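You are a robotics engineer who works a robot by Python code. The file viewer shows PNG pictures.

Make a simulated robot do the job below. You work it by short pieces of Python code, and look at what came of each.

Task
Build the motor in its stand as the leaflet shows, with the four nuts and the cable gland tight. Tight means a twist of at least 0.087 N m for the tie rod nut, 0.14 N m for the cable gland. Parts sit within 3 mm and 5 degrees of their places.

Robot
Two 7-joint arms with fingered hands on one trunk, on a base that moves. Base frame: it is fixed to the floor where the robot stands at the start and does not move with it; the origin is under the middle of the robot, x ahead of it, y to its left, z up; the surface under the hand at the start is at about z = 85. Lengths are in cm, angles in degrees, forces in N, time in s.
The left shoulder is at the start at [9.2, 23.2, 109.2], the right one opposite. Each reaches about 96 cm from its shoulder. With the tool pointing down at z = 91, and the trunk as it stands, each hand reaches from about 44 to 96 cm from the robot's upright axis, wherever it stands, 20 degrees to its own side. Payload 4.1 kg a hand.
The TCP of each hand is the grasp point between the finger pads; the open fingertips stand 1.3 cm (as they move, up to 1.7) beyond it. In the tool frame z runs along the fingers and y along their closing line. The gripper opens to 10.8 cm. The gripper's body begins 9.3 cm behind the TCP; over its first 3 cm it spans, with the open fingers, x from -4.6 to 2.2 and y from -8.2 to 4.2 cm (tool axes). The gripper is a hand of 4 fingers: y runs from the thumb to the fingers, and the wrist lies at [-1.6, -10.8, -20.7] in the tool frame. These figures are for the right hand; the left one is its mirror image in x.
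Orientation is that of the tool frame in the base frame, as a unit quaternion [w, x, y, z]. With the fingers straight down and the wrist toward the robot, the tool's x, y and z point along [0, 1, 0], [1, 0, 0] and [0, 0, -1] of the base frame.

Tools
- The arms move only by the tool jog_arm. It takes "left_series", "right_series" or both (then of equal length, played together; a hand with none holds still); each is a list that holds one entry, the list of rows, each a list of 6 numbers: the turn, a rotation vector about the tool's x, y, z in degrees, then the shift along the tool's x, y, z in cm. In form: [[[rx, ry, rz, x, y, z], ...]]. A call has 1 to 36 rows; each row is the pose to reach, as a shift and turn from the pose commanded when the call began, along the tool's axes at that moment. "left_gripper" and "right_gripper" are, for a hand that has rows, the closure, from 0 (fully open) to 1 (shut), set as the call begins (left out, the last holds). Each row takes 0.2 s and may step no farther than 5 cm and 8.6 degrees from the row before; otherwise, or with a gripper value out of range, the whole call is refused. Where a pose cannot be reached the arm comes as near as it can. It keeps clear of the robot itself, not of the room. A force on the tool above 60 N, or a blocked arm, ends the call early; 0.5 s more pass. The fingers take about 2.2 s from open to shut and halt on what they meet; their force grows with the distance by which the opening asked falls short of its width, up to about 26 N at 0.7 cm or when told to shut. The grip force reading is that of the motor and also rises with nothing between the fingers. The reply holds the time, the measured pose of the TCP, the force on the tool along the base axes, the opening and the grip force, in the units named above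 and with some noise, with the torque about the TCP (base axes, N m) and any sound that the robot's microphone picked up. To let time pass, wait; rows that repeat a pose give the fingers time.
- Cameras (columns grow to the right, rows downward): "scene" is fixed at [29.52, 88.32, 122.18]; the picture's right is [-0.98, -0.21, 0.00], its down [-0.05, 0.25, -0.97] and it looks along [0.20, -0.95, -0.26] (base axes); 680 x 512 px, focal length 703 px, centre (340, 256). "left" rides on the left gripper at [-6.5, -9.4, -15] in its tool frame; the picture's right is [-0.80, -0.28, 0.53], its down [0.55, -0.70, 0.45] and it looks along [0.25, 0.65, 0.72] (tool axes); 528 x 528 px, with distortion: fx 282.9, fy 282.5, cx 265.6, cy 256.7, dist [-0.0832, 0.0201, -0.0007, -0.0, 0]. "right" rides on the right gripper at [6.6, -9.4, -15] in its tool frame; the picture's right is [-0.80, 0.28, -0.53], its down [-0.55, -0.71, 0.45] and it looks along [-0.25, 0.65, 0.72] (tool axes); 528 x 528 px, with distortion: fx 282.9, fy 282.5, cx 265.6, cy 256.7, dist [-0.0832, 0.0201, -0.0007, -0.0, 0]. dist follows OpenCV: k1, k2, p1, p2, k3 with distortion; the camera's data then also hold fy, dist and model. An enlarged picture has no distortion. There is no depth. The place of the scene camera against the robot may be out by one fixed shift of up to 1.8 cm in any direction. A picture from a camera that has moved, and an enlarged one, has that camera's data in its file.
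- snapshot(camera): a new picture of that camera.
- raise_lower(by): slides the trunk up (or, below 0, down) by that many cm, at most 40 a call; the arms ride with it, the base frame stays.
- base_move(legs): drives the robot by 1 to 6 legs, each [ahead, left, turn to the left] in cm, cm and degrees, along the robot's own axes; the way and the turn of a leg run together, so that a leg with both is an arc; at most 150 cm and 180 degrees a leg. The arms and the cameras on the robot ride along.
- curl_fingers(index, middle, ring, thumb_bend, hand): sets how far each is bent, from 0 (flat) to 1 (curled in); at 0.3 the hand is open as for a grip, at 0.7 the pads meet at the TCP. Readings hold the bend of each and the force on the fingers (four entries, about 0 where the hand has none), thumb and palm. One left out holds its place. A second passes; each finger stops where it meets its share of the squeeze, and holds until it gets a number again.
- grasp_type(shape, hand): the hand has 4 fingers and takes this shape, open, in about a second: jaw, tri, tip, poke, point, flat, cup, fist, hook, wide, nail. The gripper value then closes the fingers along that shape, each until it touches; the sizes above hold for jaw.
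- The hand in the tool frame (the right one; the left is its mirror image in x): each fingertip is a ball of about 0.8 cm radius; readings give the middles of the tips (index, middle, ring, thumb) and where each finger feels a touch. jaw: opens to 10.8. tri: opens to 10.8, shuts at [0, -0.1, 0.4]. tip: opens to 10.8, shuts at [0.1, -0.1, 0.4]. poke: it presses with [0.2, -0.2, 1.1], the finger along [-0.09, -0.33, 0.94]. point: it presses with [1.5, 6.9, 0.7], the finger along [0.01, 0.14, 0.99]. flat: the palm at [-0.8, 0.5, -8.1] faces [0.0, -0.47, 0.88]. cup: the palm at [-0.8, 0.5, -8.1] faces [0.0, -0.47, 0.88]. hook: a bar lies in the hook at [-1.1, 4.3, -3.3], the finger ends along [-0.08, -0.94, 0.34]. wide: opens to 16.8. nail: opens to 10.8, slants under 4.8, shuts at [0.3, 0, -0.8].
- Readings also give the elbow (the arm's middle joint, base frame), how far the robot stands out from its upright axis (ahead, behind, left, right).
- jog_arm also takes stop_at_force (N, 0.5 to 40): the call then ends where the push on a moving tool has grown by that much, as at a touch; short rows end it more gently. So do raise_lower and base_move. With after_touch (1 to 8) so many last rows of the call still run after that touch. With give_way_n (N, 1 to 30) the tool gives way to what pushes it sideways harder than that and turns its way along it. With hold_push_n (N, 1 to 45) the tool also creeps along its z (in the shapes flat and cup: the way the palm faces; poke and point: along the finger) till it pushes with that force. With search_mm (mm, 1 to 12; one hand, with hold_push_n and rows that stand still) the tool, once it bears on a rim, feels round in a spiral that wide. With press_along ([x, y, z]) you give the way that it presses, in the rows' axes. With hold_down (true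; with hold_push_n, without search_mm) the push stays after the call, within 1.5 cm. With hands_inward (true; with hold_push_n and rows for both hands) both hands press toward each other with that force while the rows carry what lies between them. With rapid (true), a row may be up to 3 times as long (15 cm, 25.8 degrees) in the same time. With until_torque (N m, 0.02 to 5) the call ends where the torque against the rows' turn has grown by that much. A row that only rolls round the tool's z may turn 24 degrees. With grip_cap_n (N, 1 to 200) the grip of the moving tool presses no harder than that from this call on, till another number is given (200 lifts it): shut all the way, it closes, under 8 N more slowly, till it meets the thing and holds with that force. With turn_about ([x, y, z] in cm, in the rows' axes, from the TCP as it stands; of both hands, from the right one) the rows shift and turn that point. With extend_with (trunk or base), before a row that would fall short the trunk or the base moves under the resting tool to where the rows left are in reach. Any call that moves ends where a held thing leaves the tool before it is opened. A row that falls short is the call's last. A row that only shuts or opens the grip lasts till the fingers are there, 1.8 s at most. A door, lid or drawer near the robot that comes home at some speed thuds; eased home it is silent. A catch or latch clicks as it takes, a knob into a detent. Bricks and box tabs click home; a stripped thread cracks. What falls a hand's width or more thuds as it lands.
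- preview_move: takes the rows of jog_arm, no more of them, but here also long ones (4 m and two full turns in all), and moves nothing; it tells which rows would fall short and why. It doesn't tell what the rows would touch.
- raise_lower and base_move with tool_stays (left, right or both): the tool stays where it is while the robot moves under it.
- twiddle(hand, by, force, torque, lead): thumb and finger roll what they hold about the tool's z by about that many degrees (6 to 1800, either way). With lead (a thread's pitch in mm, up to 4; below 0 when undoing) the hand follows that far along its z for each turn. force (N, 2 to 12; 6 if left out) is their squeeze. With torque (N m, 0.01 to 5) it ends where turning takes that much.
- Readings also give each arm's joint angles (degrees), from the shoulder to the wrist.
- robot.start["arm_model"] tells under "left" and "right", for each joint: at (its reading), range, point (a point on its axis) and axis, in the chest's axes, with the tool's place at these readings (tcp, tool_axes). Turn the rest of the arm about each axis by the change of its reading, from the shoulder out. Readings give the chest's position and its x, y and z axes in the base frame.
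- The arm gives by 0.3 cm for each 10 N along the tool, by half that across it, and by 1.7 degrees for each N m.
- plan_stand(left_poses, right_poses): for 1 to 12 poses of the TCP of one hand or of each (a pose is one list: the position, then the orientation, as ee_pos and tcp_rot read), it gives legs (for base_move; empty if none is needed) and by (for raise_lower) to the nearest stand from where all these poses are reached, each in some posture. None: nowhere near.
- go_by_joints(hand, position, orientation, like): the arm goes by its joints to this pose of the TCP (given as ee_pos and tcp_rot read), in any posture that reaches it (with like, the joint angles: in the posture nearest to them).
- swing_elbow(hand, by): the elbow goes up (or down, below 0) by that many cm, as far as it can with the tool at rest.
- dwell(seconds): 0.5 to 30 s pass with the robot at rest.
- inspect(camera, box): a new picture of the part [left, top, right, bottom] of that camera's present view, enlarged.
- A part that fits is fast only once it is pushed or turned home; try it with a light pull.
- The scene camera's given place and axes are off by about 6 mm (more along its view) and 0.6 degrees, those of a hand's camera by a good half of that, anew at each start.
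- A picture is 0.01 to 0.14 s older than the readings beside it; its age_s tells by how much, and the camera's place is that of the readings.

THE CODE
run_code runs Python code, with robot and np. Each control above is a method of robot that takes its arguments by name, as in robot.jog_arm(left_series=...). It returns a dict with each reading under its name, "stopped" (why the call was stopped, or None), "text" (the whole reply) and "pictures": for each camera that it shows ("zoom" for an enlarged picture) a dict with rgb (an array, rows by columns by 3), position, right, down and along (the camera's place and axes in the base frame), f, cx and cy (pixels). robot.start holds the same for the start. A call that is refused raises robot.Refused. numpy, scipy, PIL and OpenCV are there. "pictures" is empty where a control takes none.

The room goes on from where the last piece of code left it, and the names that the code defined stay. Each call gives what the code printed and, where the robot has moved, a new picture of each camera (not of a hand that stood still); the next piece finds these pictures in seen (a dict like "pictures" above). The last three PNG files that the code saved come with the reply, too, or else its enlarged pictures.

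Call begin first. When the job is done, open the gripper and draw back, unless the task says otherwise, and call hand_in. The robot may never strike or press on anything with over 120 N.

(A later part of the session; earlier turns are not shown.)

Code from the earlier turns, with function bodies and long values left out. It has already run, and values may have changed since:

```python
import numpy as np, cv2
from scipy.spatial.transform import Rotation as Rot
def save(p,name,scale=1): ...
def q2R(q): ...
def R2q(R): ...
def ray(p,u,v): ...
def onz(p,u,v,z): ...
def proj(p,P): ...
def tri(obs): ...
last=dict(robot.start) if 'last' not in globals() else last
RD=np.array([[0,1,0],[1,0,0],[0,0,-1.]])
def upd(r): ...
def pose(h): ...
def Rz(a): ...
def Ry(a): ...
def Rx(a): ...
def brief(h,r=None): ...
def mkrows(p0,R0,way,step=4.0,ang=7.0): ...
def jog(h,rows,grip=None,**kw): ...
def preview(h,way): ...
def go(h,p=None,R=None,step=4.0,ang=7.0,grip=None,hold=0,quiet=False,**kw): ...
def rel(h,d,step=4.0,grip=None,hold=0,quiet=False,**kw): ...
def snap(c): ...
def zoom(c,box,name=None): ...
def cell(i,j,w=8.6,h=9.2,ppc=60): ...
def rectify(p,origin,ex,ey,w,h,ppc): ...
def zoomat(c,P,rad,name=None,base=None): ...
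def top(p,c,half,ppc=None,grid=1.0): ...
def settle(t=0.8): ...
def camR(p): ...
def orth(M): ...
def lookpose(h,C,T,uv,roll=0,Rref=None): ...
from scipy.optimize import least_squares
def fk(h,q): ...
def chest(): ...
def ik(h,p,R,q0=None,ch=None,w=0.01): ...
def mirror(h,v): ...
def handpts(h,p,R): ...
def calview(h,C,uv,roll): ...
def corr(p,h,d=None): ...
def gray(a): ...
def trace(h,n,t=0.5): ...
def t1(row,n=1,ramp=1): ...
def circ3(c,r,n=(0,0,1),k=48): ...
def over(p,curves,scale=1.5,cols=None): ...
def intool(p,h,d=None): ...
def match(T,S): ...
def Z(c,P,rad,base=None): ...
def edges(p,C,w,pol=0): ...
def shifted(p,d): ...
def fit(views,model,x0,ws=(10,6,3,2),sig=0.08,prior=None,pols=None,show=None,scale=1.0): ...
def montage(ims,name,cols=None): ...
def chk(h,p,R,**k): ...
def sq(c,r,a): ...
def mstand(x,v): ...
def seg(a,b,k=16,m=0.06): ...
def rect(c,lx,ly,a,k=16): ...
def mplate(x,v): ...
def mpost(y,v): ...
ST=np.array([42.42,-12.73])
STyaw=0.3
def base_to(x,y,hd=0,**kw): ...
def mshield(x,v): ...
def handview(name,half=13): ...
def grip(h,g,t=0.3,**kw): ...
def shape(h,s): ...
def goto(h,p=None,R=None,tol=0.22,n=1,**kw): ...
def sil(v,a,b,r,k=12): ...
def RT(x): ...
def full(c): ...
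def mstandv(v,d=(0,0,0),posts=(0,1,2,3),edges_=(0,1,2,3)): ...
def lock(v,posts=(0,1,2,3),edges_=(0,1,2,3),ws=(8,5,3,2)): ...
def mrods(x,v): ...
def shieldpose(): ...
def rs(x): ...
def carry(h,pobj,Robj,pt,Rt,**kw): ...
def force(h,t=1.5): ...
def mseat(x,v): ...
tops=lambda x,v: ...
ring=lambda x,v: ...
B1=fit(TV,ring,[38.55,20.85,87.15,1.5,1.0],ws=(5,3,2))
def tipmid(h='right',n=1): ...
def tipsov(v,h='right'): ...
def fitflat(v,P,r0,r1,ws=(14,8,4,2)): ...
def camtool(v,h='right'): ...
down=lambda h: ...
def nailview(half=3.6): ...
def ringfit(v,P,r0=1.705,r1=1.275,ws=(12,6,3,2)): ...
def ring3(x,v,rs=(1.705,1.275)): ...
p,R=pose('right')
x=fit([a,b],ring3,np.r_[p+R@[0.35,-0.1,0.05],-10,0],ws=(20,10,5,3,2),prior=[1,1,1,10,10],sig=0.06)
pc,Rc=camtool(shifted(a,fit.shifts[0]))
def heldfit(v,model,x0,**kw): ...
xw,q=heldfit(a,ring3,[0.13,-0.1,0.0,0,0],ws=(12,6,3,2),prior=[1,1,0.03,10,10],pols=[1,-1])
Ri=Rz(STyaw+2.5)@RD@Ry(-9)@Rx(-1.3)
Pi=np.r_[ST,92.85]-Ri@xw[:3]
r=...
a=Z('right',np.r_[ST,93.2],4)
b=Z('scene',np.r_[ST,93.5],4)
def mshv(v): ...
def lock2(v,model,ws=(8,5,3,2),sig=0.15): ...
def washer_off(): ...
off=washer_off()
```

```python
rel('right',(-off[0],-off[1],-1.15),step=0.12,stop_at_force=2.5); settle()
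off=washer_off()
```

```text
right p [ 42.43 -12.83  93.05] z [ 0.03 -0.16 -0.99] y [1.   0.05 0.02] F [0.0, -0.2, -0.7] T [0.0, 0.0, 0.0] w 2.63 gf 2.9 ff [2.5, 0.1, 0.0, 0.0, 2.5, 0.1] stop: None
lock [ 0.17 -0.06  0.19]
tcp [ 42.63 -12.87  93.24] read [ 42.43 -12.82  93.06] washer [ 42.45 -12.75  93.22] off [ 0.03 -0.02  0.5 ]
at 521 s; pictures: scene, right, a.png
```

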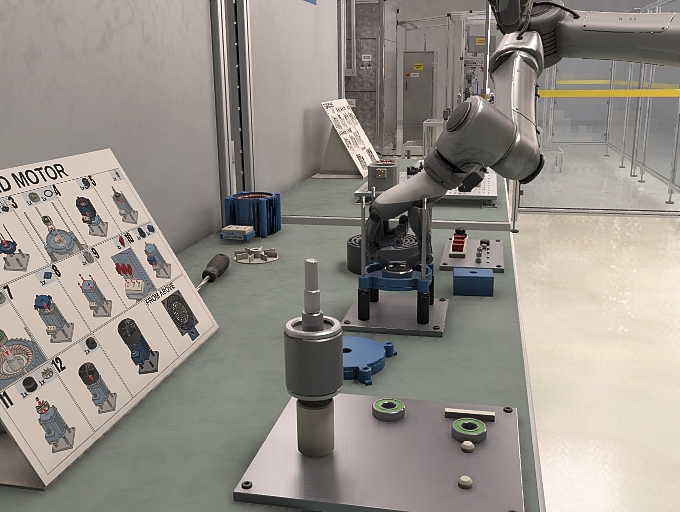

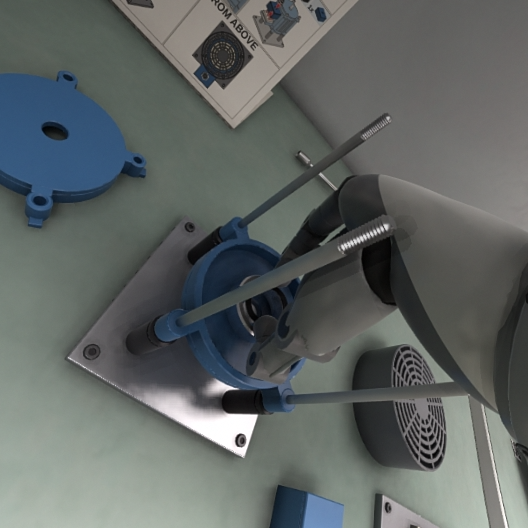

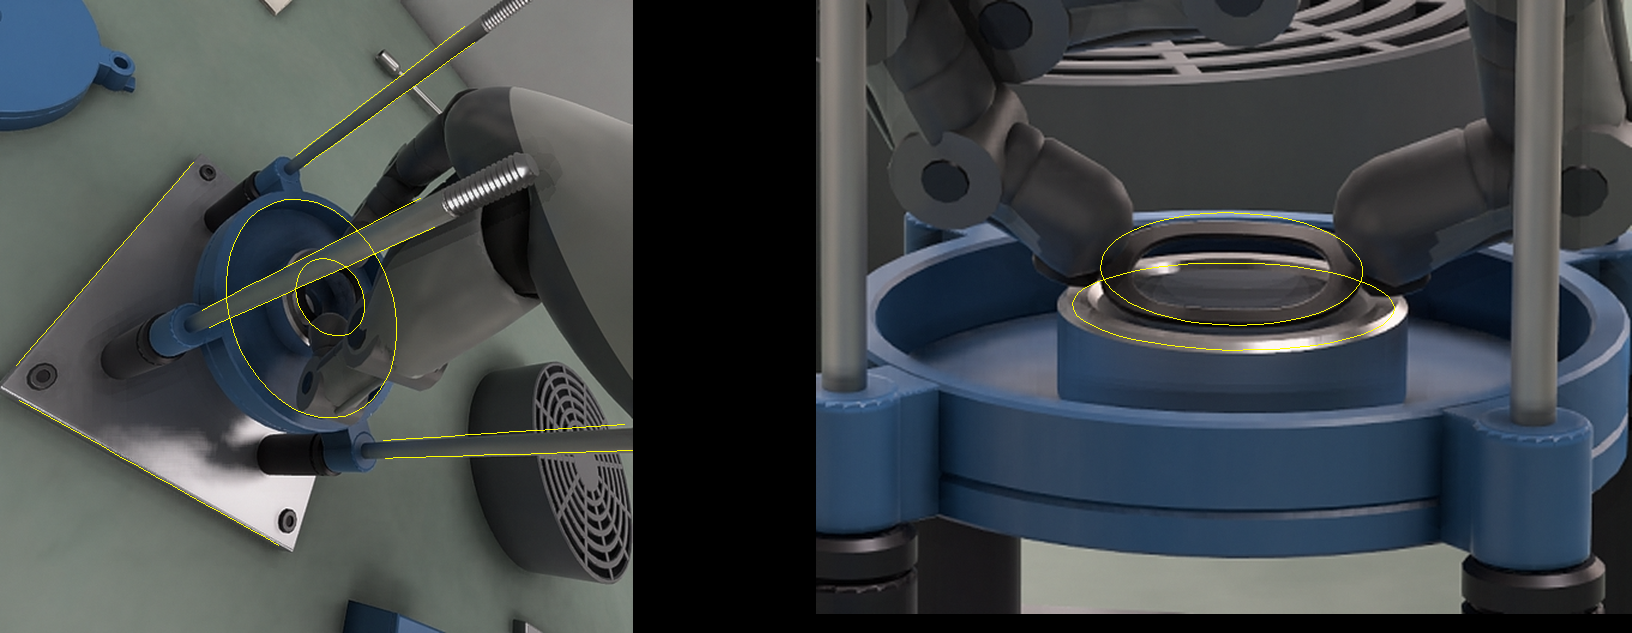

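```python
rel('right',(0,0,-0.2),step=0.07,stop_at_force=2); settle()
b0=Z('scene',np.r_[ST,93.2],3)
grip('right',0.66)
b=Z('scene',np.r_[ST,93.2],3)
r=rel('right',(0,0,15),step=0.5,stop_at_force=2.5); settle()
a=Z('right',np.r_[ST,92],4)
montage([b0,b,a],'a.png')
```

```text
right p [ 42.54 -12.9   92.85] z [ 0.03 -0.15 -0.99] y [1.   0.05 0.02] F [-0.1, 0.3, 1.0] T [-0.02, 0.0, 0.0] w 2.64 gf 2.6 ff [3.1, 0.0, 0.1, 0.0, 2.6, 0.1] stop: stopped in row 3 (right hand): the force on the tool changed by as much as was asked; the commanded pose now lies on the row's line, as far along as the tool got
grip 0.66 w 3.55 gf 0.1 ff [0.1, 0.0, 0.0, 0.0, 0.1, 0.0] tips [[0.15, 2.47, -0.89], [-0.84, -0.41, -5.8], [-2.66, -0.71, -6.6], [-0.08, -2.59, -0.95]] F [0.2, 0.4, -0.6]
right p [ 42.42 -12.83 107.86] z [ 0.03 -0.15 -0.99] y [1.   0.06 0.02] F [0.0, 0.6, -0.2] T [-0.03, 0.0, -0.03] w 3.73 gf 0.0 ff [0.0, 0.1, 0.0, 0.0, 0.0, 0.0] stop: None
at 532 s; pictures: scene, right, a.png
```

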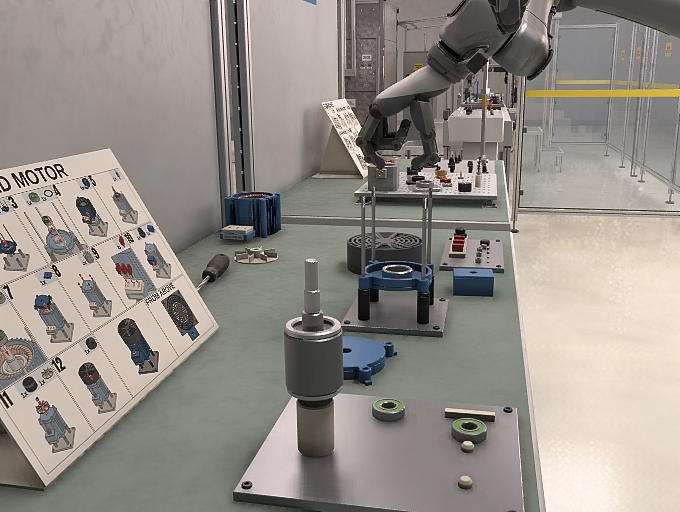

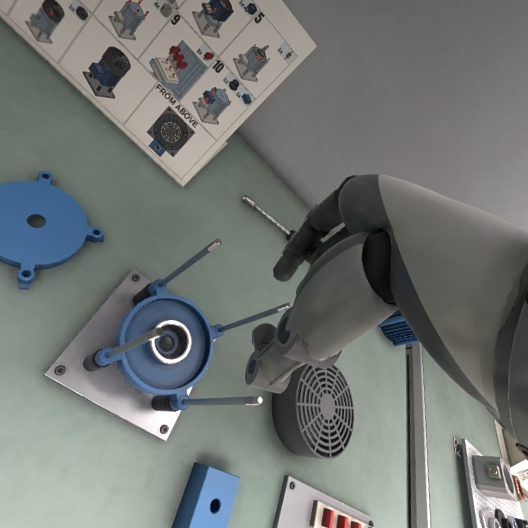

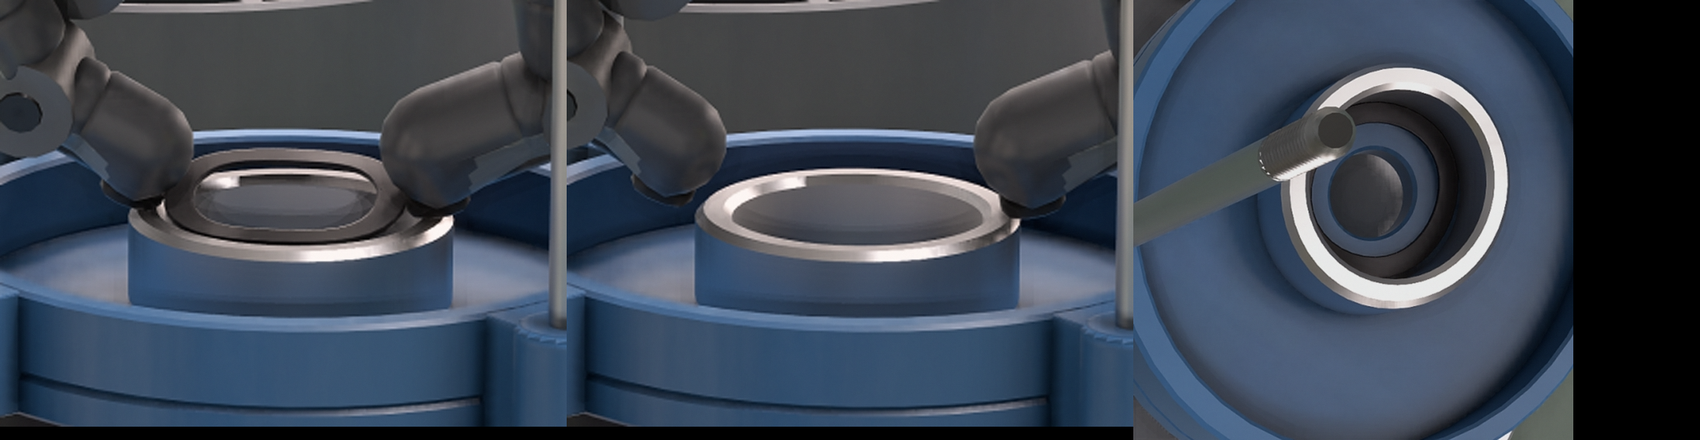

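```python
shape('right','tip'); grip('right',0.55,grip_cap_n=200)
go('right',(36,-12,113),Ri,quiet=True)
base_to(-25,25)
Rb=Rz(-5)@RD@Ry(-9)
def brg(x,v): return [circ3(x[:3],1.585),circ3(x[:3],0.93)]
def brgfit(v,P,ws=(12,6,3,2),z=87.17):
    def md(x,vv): return [circ3([x[0],x[1],z],1.53),circ3([x[0],x[1],z],1.03)]
    return np.r_[greenfit(v,P,z),z]
def greenfit(v,P,z,half=2.6):
    im=top(v,(P[0],P[1],z),half,80,grid=0).astype(int); g=(im[...,1]-np.maximum(im[...,0],im[...,2])>18)&(im[...,1]>1.25*im[...,2])
    g=cv2.morphologyEx(g.astype(np.uint8),cv2.MORPH_OPEN,np.ones((3,3))); V,U=np.nonzero(g); X=P[0]+half-V/80; Y=P[1]+half-U/80
    s=least_squares(lambda c:np.hypot(X-c[0],Y-c[1])-1.3,[X.mean(),Y.mean()],loss='soft_l1',f_scale=0.3)
    r=np.hypot(X-s.x[0],Y-s.x[1]); greenfit.r=np.percentile(r,[2,50,98]); return s.x
goto('right',(38.5,19,98),Rb,step=2)
a=Z('right',B1[:3],4); c=greenfit(a,B1,87.17); print(c,greenfit.r)
Pb=np.r_[c,87.05]; mt=np.array([0.0,-0.03,0.38])
goto('right',Pb-Rb@mt+[0,0,2],Rb,step=0.8,stop_at_force=3)
a2=Z('right',Pb,4); c=greenfit(a2,Pb,87.17); p,R=camtool(a2); off=p+R@mt-np.r_[c,87.05]; print(c,greenfit.r,'off',off)
montage([over(a,[circ3(np.r_[Pb[:2],87.17],1.75)],1),over(a2,[circ3(np.r_[c,87.17],1.75)],1),Z('scene',Pb+[0,0,1],4)],'a.png')
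```

```text
grip 0.55 w 4.85 gf 0.1 ff [0.1, 0.0, 0.0, 0.0, 0.1, 0.0] tips [[0.02, 3.19, 0.44], [-0.85, -0.38, -5.08], [-2.72, -0.72, -6.05], [-0.24, -3.33, 0.31]] F [1.1, 0.0, 0.3]
base [-25.28, 24.83, -0.3] None
right at [38.46 18.91 98.2 ] err [-0.04 -0.09  0.2 ] ang 0.24 F [0.0, -0.3, 0.0] w 4.85 stop None
[38.38 20.83] [1.04 1.26 1.45]
right at [38.49 21.   89.65] err [0.08 0.11 0.22] ang 0.32 F [-0.5, 0.4, -0.3] w 4.85 stop None
[38.58 21.1 ] [1.05 1.27 1.45] off [-0.2  -0.02  2.17]
at 548 s; pictures: scene, right, left, a.png
```

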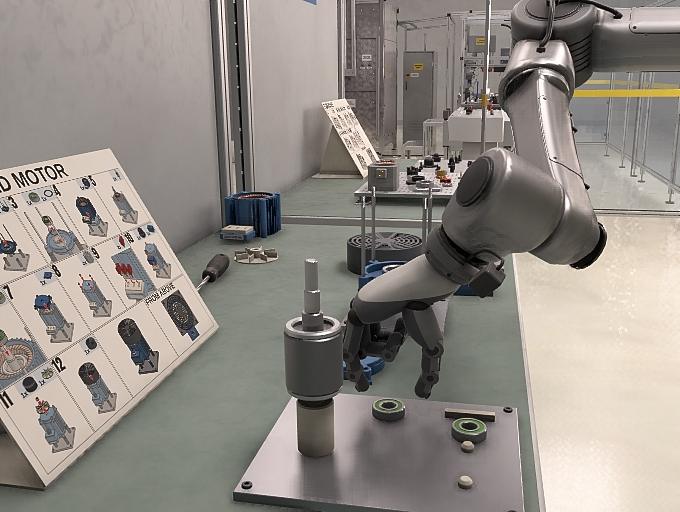

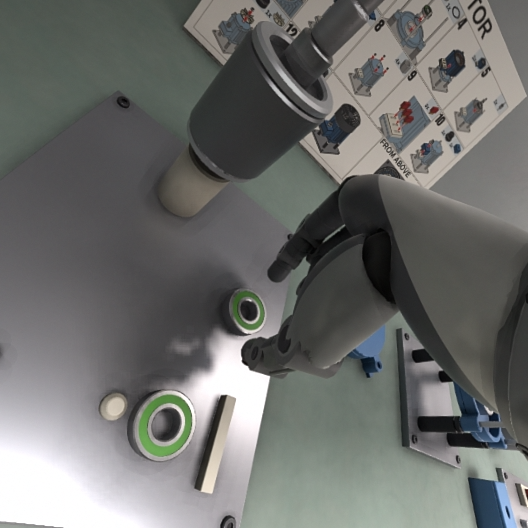

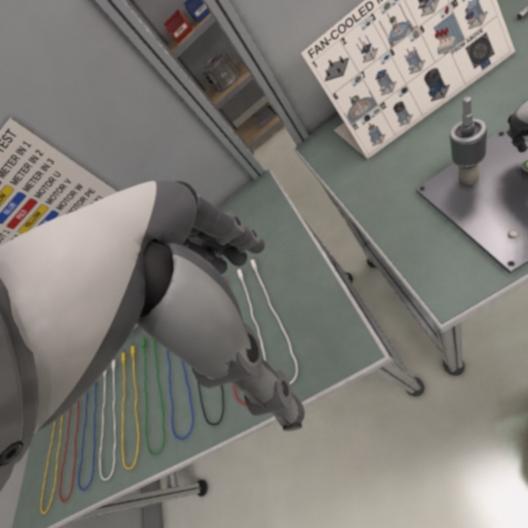

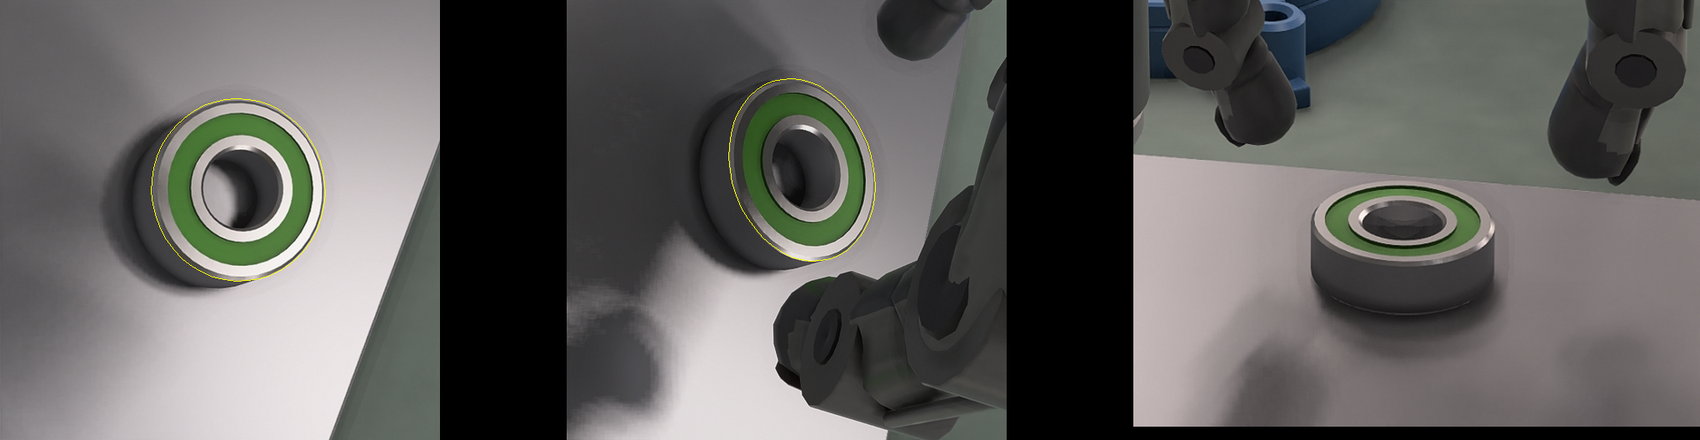

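```python
grip('right',0.61)
r=rel('right',(0.1,-0.05,-1.8),step=0.2,stop_at_force=2.5,quiet=True)
r=rel('right',(0,0,-1.0),step=0.08,stop_at_force=2.5); settle()
rel('right',(0,0,0.08),quiet=True)
grip('right',1.0,1.0,grip_cap_n=10)
b=Z('scene',Pb,4)
r=rel('right',(0,0,3),step=0.4); settle(); brief('right')
montage([b,Z('right',pose('right')[0],4),Z('scene',pose('right')[0],4)],'a.png')
```

```text
grip 0.61 w 4.11 gf 0.1 ff [0.0, 0.1, 0.0, 0.1, 0.0, 0.0] tips [[0.02, 2.83, 0.4], [-0.85, -0.38, -5.08], [-2.72, -0.72, -6.05], [-0.22, -2.84, 0.37]] F [-0.4, 0.2, -0.2]
right p [38.47 20.8  87.32] z [-0.01 -0.15 -0.99] y [ 1.   -0.09  0.  ] F [0.4, 0.1, 0.6] T [-0.04, -0.03, -0.02] w 4.14 gf 0.0 ff [0.6, 0.0, 0.1, 0.0, 0.0, 0.0] stop: stopped in row 8 (right hand): the force on the tool changed by as much as was asked; the commanded pose now lies on the row's line, as far along as the tool got
grip 1.0 w 2.96 gf 10.4 ff [9.4, 0.1, 0.1, 0.0, 8.9, 0.0] tips [[0.01, 2.2, 0.42], [-0.94, -0.3, -6.34], [-2.79, -0.55, -7.17], [-0.15, -2.31, 0.29]] F [-0.1, -0.7, 0.1]
right p [38.66 20.87 90.45] z [-0.01 -0.15 -0.99] y [ 1.   -0.09  0.  ] F [0.4, 0.0, -0.7] T [0.01, -0.01, -0.02] w 3.02 gf 9.9 ff [9.5, 0.0, 0.0, 0.1, 9.1, 0.0] stop: None
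right p [38.65 20.87 90.42] z [-0.01 -0.16 -0.99] y [ 1.   -0.09  0.  ] F [0.0, 0.0, -1.6] T [0.03, 0.0, 0.0] w 2.76 gf 9.7 ff [9.1, 0.0, 0.1, 0.1, 8.6, 0.0] stop: None
at 561 s; pictures: scene, right, a.png
```

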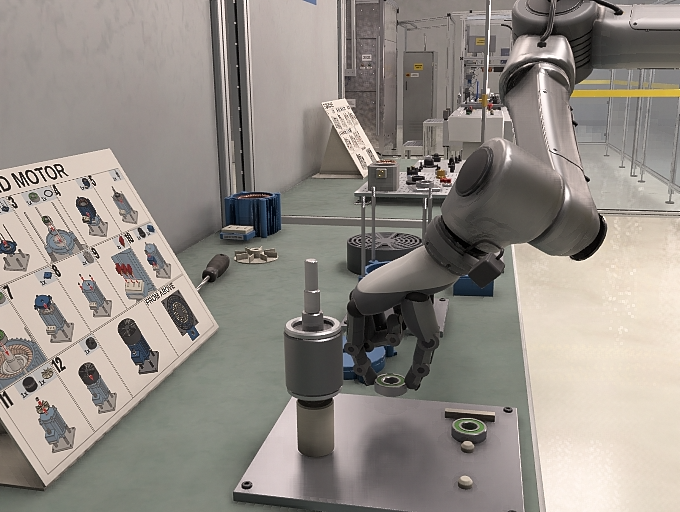

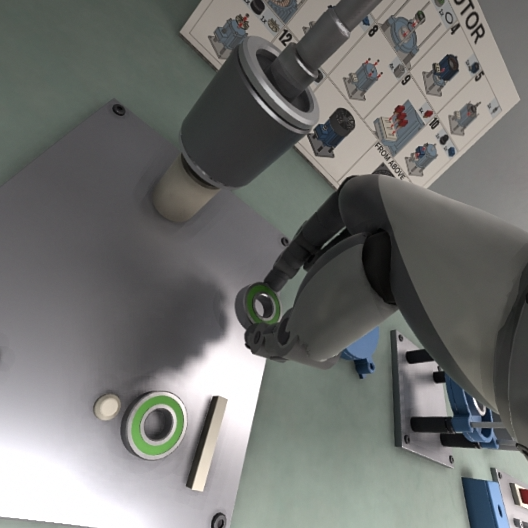

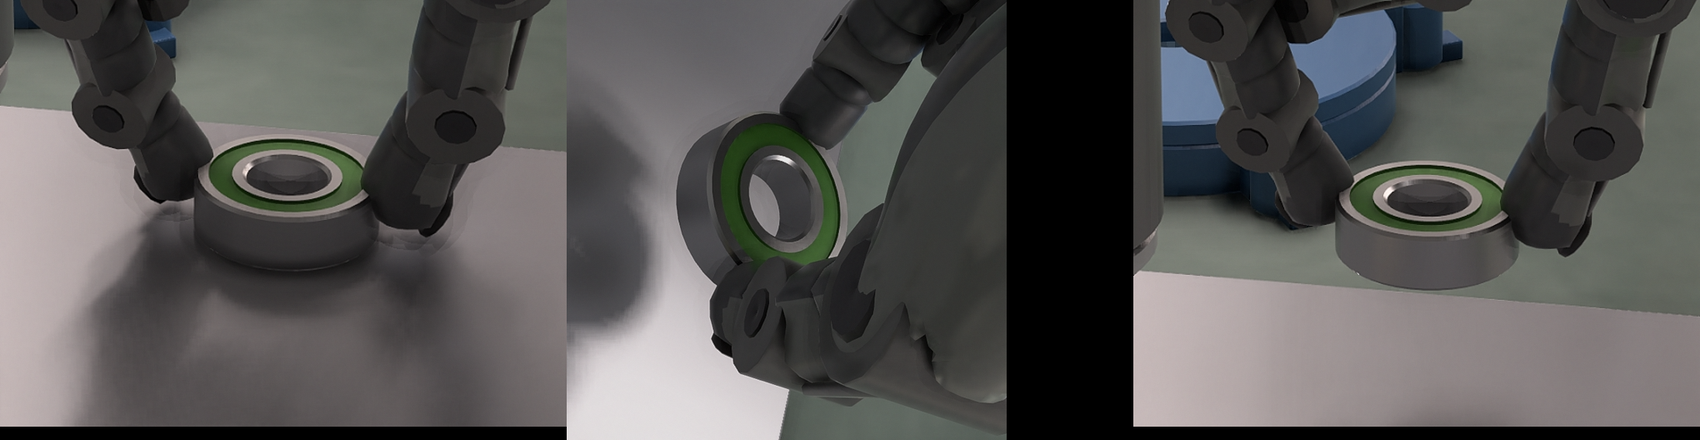

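```python
r=go('right',(37,18,112),step=1.5,quiet=True); print(r['stopped'],r['right_gripper_width'])
Ri=Rz(STyaw+2.5)@RD@Ry(-9)
r=go('right',(39,15,112),Ri,step=1,ang=3,quiet=True); print(r['stopped'],r['right_gripper_width'])
base_to(-22,-3)
goto('right',np.r_[ST,108],Ri,step=1.5); brief('right')
def brg3(x,v):
    R=RT([x[3],x[4],0]); out=[x[:3]+circ3([0,0,0],r)@R.T for r in (x[5],x[6])]
    out+=sil(v,x[:3]+R@[0,0,-0.15],x[:3]+R@[0,0,-1.0],1.75,5)
    d=R.T@(np.array(v['position'])-x[:3]); a0=np.arctan2(d[1],d[0]); t=a0+np.linspace(-1.2,1.2,24)
    out.append(x[:3]+np.c_[1.72*np.cos(t),1.72*np.sin(t),-1.08+0*t]@R.T); return out
p,R=pose('right'); a=Z('right',p,3.5); b=Z('scene',p,3.5)
x=fit([a,b],brg3,np.r_[p+R@[-0.05,-0.05,0.2],0,0,1.5,1.02],ws=(10,6,4,2),prior=[1,1,1,10,10,.05,.05],sig=0.08); pc,Rc=camtool(shifted(a,fit.shifts[0])); print(x,fit.shifts,'in tool',Rc.T@(x[:3]-pc))
xb=Rc.T@(x[:3]-pc); Rbt=Rc.T@RT([x[3],x[4],0])
montage([over(shifted(v,d),brg3(x,v),1.2) for v,d in zip((a,b),fit.shifts)],'a.png')
```

```text
None 2.84
None 2.84
base [-21.41, -3.04, -0.1] None
right at [ 42.49 -12.83 108.03] err [ 0.07 -0.1   0.03] ang 0.16 F [0.9, -0.5, -0.3] w 2.83 stop None
right p [ 42.49 -12.83 108.03] z [ 0.01 -0.15 -0.99] y [1.   0.05 0.  ] F [0.9, -0.5, -0.3] T [-0.01, 0.0, -0.01] w 2.83 gf 10.3 ff [9.0, 0.0, 0.1, 0.1, 8.3, 0.1] stop: None
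[ 42.43 -12.99 107.82   5.66   0.38   1.42   1.09] [[-0.01  0.   -0.03]
 [ 0.01 -0.    0.03]] in tool [-0.14 -0.08  0.2 ]
at 570 s; pictures: scene, right, left, a.png
```

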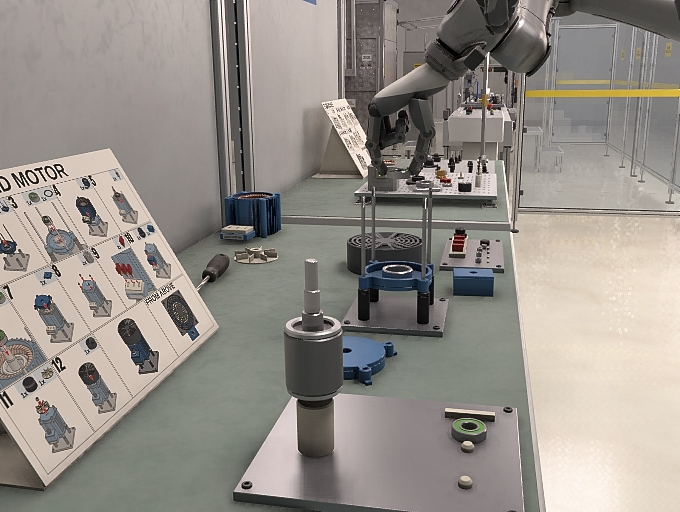

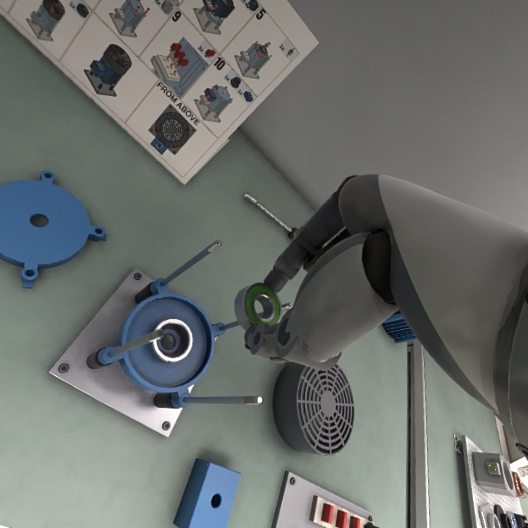

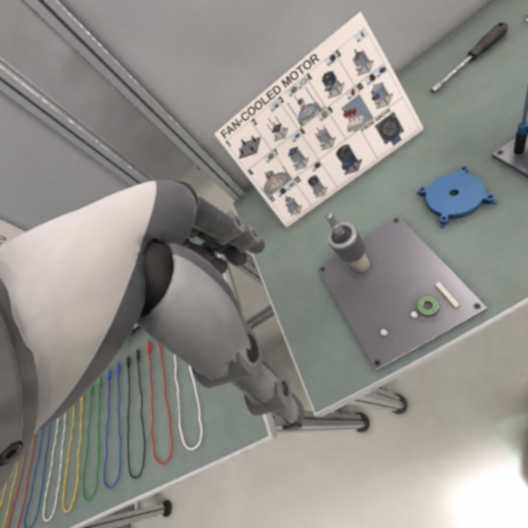

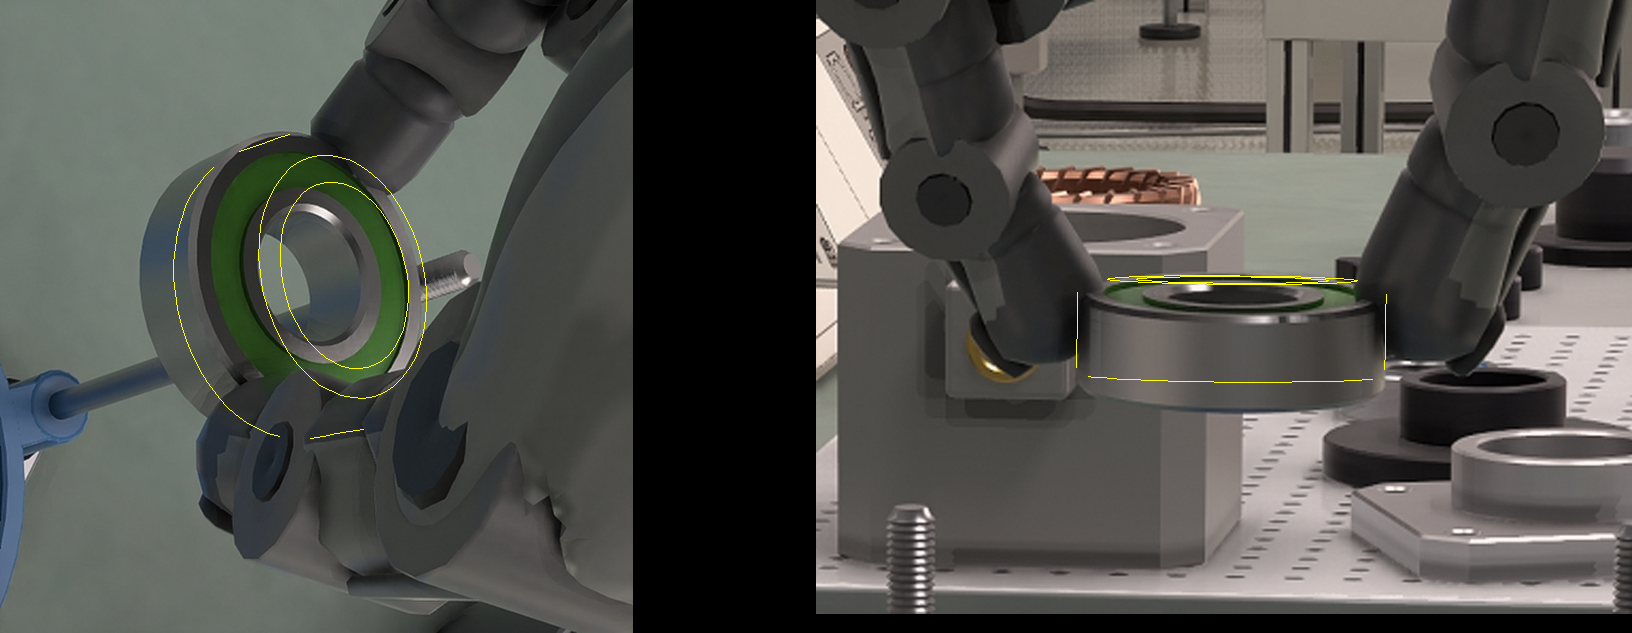

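```python
def heldbrg(show=True):
    p,R=pose('right'); a=Z('right',p,3.5); b=Z('scene',p,3.5)
    pc,Rc=camtool(a); P=pc+Rc@[0.05,-0.05,0.42]
    c=greenfit(a,P,P[2]-0.04)
    x=fit([a,b],brg3,np.r_[c,P[2],0,0,1.47,1.03],ws=(7,5,3,2),prior=[1,1,1,10,10,.01,.01],sig=0.08); pc,Rc=camtool(shifted(a,fit.shifts[0])); print(x,fit.shifts,'in tool',Rc.T@(x[:3]-pc))
    if show: montage([over(shifted(v,d),brg3(x,v),1.2) for v,d in zip((a,b),fit.shifts)],'a.png')
    return x,Rc.T@(x[:3]-pc),Rc.T@RT([x[3],x[4],0])
x,xb,Rbt=heldbrg()
```

```text
[ 42.34 -12.72 107.65  -0.8   -1.04   1.48   1.03] [[ 0.04 -0.01  0.02]
 [-0.04  0.01 -0.02]] in tool [ 0.18 -0.2   0.36]
at 570 s; pictures: a.png
```

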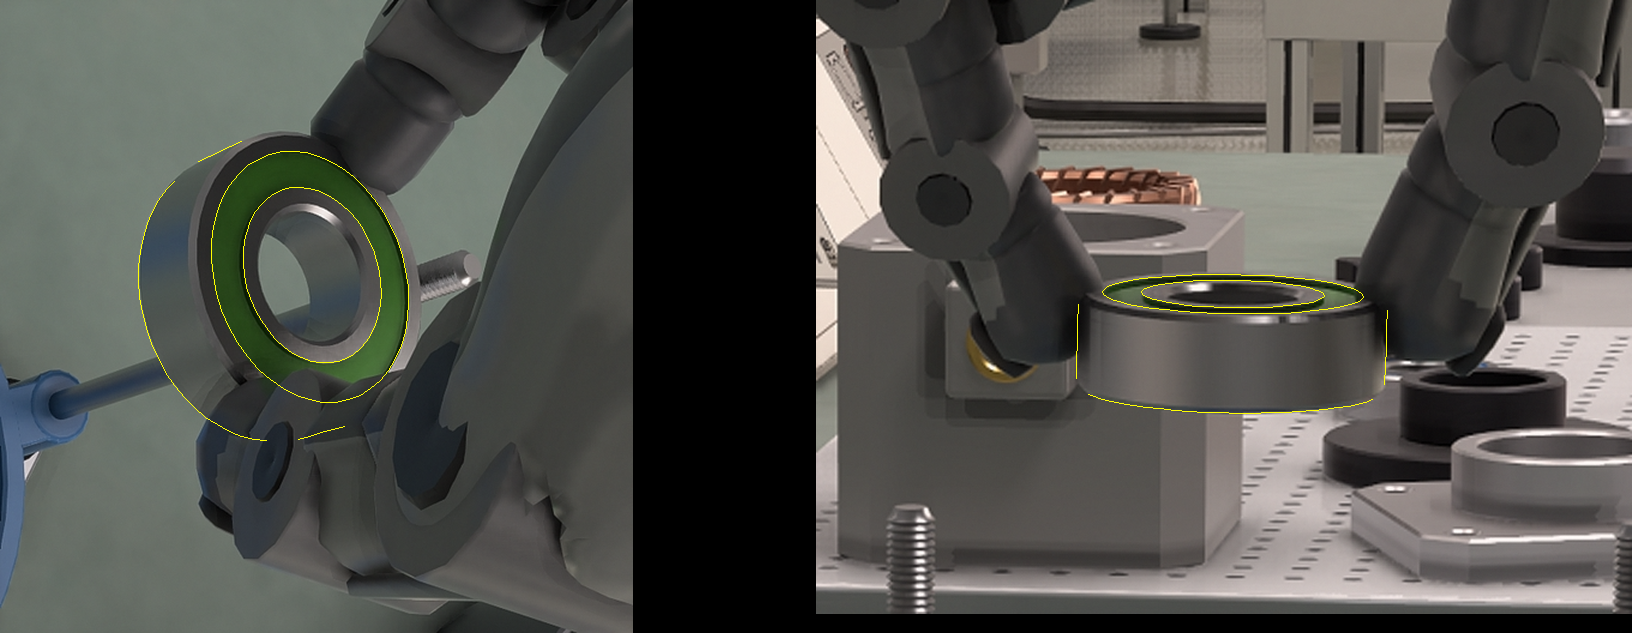

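```python
Ri2=Ry(1.0)@Ri
Pi=np.r_[ST,92.72+1.1]-Ri2@xb
goto('right',Pi+[0,0,13.5],Ri2,tol=0.15)
r=rel('right',(0,0,-6.5),step=0.35,stop_at_force=2.5); settle()
if not r['stopped']: r=go('right',Pi+[0,0,0.8],Ri2,step=0.3,stop_at_force=2.5); settle()
def brg_off(z0=92.72):
    v=lock2(Z('right',np.r_[ST,93.2]+[-1,1,1],11),mshv); p,R=camtool(v); wv=p+R@xb
    b=Z('scene',np.r_[ST,93.4],3.5); a=shifted(Z('right',wv,4),fit.shifts[0]); print('tcp',p,'read',pose('right')[0],'brg',wv,'off',wv-np.r_[ST,z0+1.1])
    e=Rot.from_matrix(R@Rbt).as_euler('xyz',degrees=True); n=(R@Rbt)[:,2]; x=np.r_[wv,-np.degrees(n[1]),np.degrees(n[0]),1.47,1.03]
    montage([over(a,brg3(x,a)+[circ3(np.r_[ST,92.66],2.25)],1.2),over(b,brg3(x,b)+[circ3(np.r_[ST,92.66],2.25)],1.2)],'a.png'); return wv-np.r_[ST,z0+1.1]
off=brg_off()
```

```text
right at [ 42.56 -12.77 107.81] err [-0.08  0.07  0.11] ang 0.29 F [1.2, 0.5, -0.7] w 2.83 stop None
right p [ 42.62 -12.57 101.21] z [-0.01 -0.15 -0.99] y [ 1.    0.05 -0.02] F [-1.1, -0.3, -0.2] T [-0.01, -0.02, 0.03] w 2.9 gf 10.1 ff [9.3, 0.0, 0.0, 0.1, 8.6, 0.1] stop: None
right p [ 42.64 -13.13  95.22] z [-0.01 -0.15 -0.99] y [ 1.    0.05 -0.02] F [0.1, -1.2, -0.4] T [0.04, -0.01, -0.03] w 2.9 gf 10.0 ff [9.3, 0.1, 0.0, 0.0, 8.5, 0.0] stop: None
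lock [0.15 0.01 0.06]
tcp [ 42.74 -13.11  95.25] read [ 42.64 -13.14  95.25] brg [ 42.52 -12.99  94.87] off [ 0.1  -0.26  1.05]
at 583 s; pictures: scene, right, a.png
```

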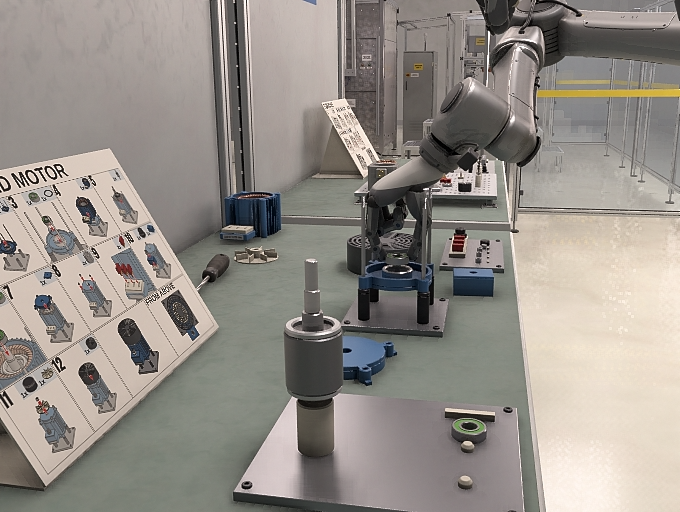

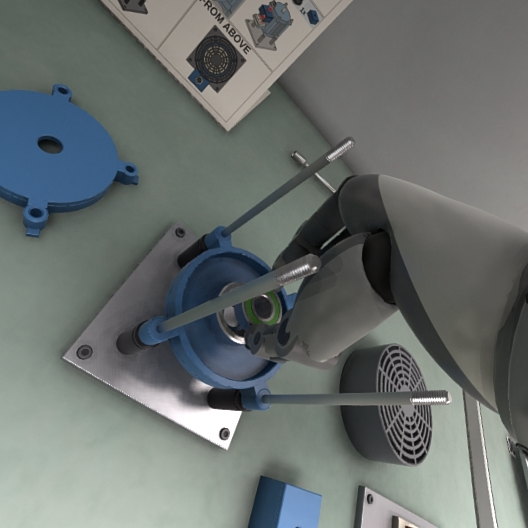

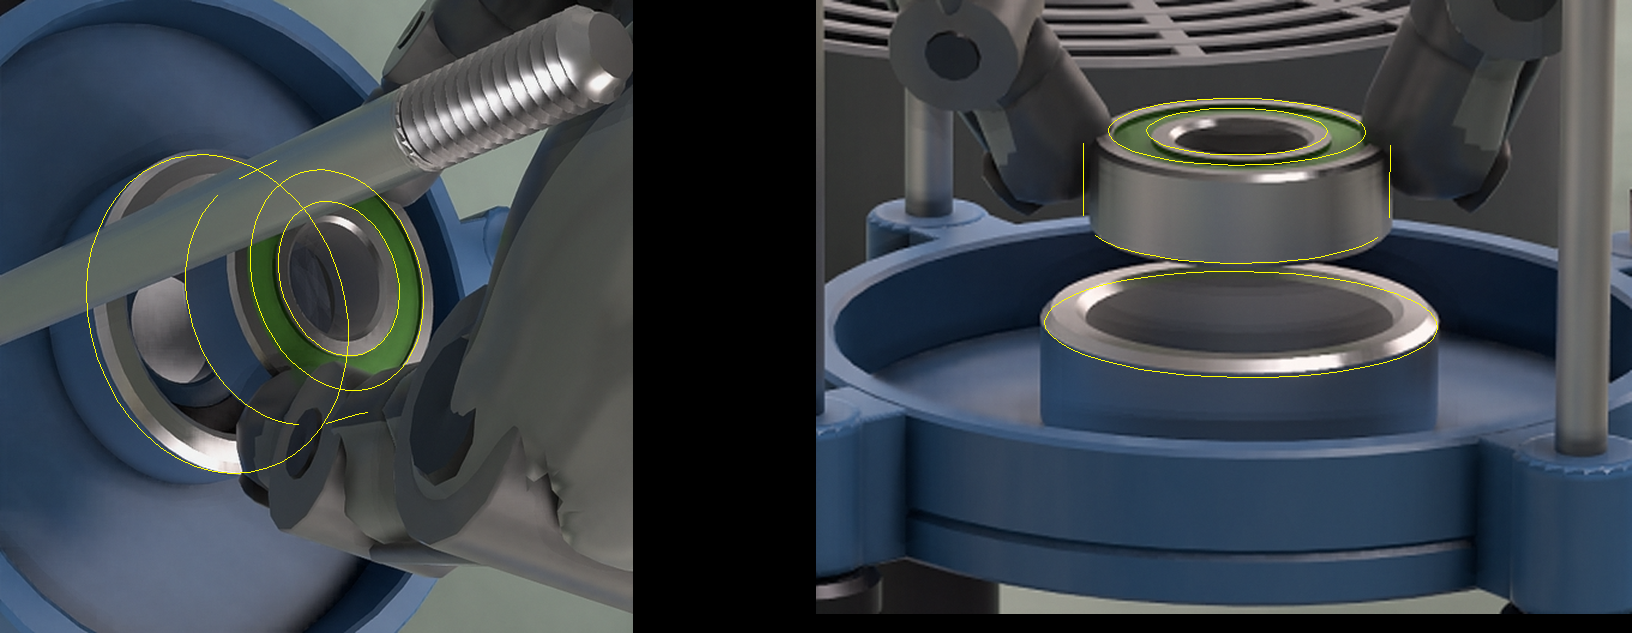

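```python
rel('right',(-0.04,0.18,-0.8),step=0.1,stop_at_force=2.5); settle()
off=brg_off()
r=rel('right',(0,0,-1.0),step=0.06,stop_at_force=4); force('right',1)
montage([Z('right',np.r_[ST,93.2],4),Z('scene',np.r_[ST,93.2],3)],'b.png')
```

```text
right p [ 42.72 -12.88  94.39] z [-0.01 -0.15 -0.99] y [ 1.    0.05 -0.02] F [-0.5, 0.0, -0.3] T [-0.02, 0.0, -0.02] w 2.9 gf 10.0 ff [9.3, 0.0, 0.0, 0.0, 8.5, 0.0] stop: None
lock [0.16 0.01 0.11]
tcp [ 42.81 -12.84  94.4 ] read [ 42.71 -12.88  94.39] brg [ 42.6  -12.73  94.02] off [0.18 0.   0.2 ]
right p [ 42.56 -12.86  94.03] z [-0.01 -0.15 -0.99] y [ 1.    0.05 -0.02] F [-0.4, -0.5, 1.1] T [-0.01, -0.01, 0.01] w 2.84 gf 9.7 ff [9.2, 0.1, 0.0, 0.0, 8.3, 0.0] stop: stopped in row 10 (right hand): the force on the tool changed by as much as was asked; the commanded pose now lies on the row's line, as far along as the tool got
right p [ 42.56 -12.82  94.02] Fmean [-0.4, -1.3, 1.9] T [0.0, 0.0, 0.0] ff [9.4, 0.0, 0.0, 0.0, 8.7, 0.0] w 2.84
at 590 s; pictures: scene, right, a.png, b.png
```

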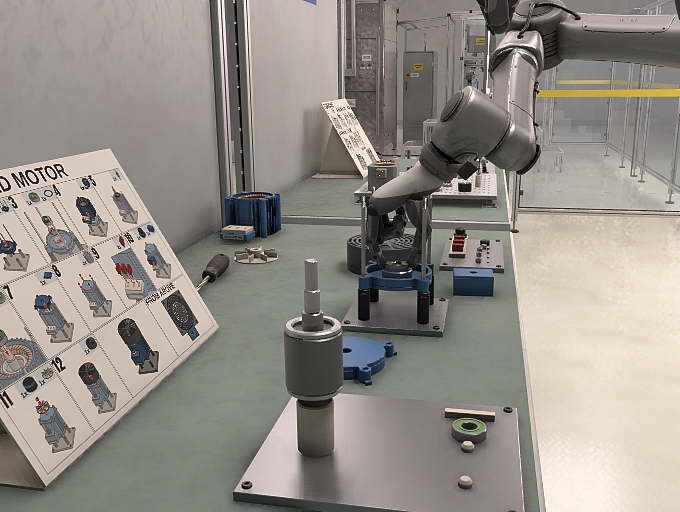

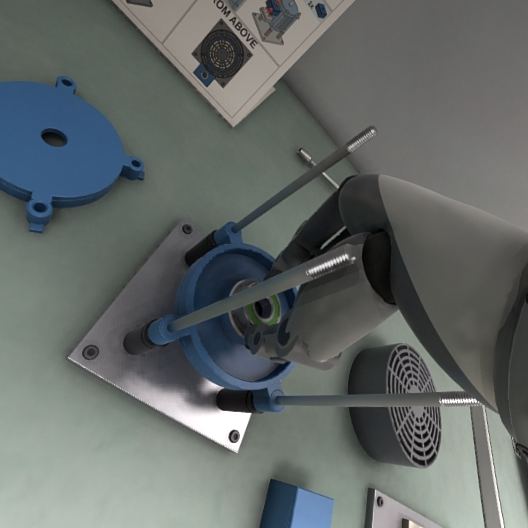

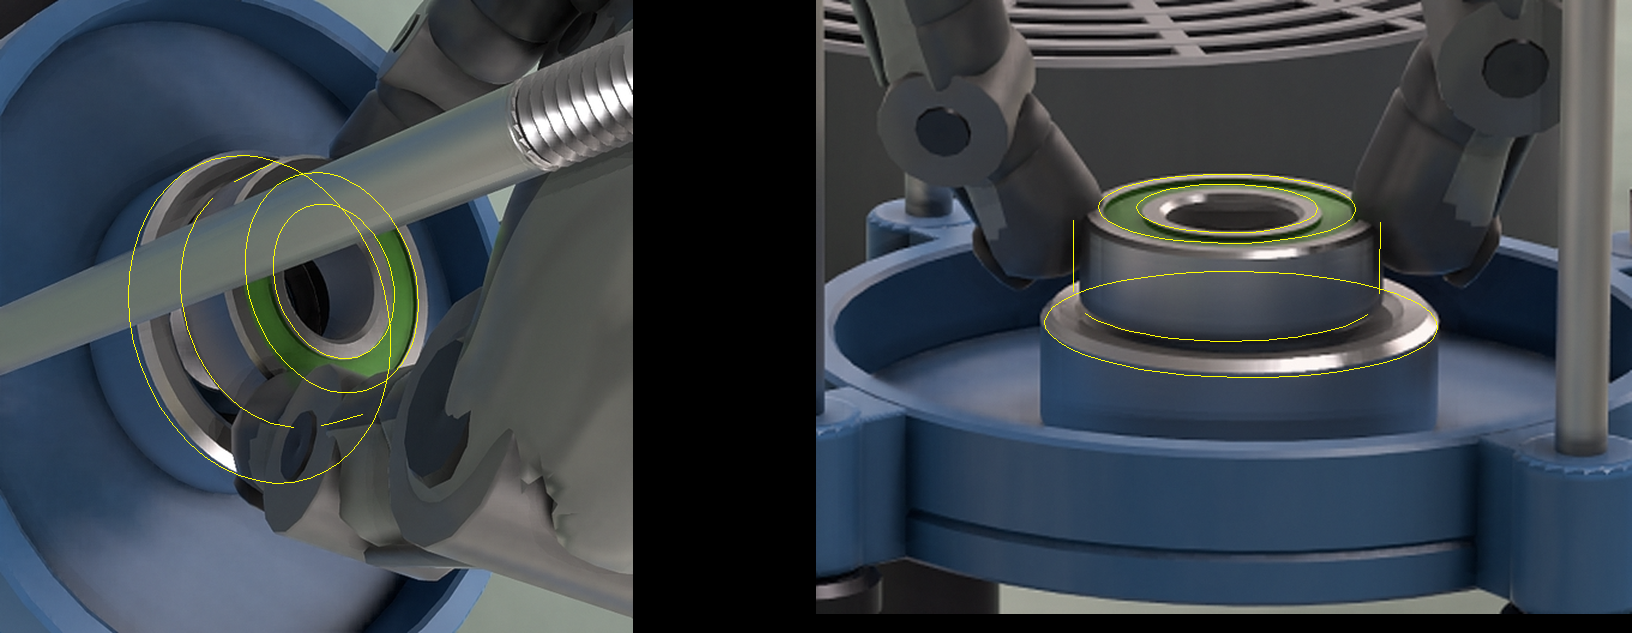

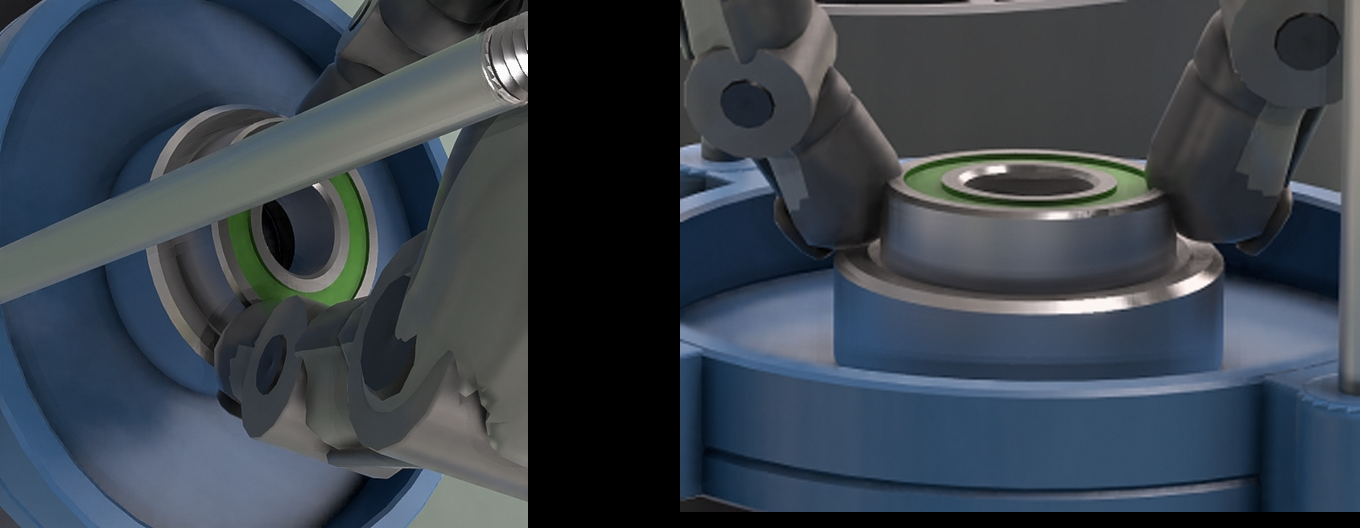

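```python
rel('right',(0,-0.06,0),quiet=True)
r=jog('right',[[0]*6]*12,hold_push_n=8,press_along=down('right')); brief('right'); print(r['text'][-400:])
montage([Z('right',np.r_[ST,93.2],4),Z('scene',np.r_[ST,93.2],3)],'b.png')
```

```text
right p [ 42.63 -12.9   93.99] z [-0.   -0.15 -0.99] y [ 1.    0.05 -0.01] F [-1.7, 0.2, 7.7] T [0.03, -0.09, 0.03] w 2.88 gf 9.8 ff [14.3, 0.0, 0.1, 0.0, 9.8, 0.0] stop: None
angles: [89.2, 47.1, -103.1, 117.3, 44.1, -71.0, 98.6]
right_elbow: [22.5, -42.04, 127.53]
right joints allow a turn about the tool's z of: [90.0, -60.0]
trunk travel left (down, up): [-72.4, 21.6]
robot x, y, heading: [-21.41, -3.04, -0.1]
stands out: [68.8, 28.9, 68.0, 47.0]
chest position: [-21.04, -2.8, 121.74]
chest axes: [[1.0, -0.0041, -0.0022], [0.004, 1.0, -0.0012], [0.0022, 0.0011, 1.0]]
at 594 s; pictures: scene, b.png
```

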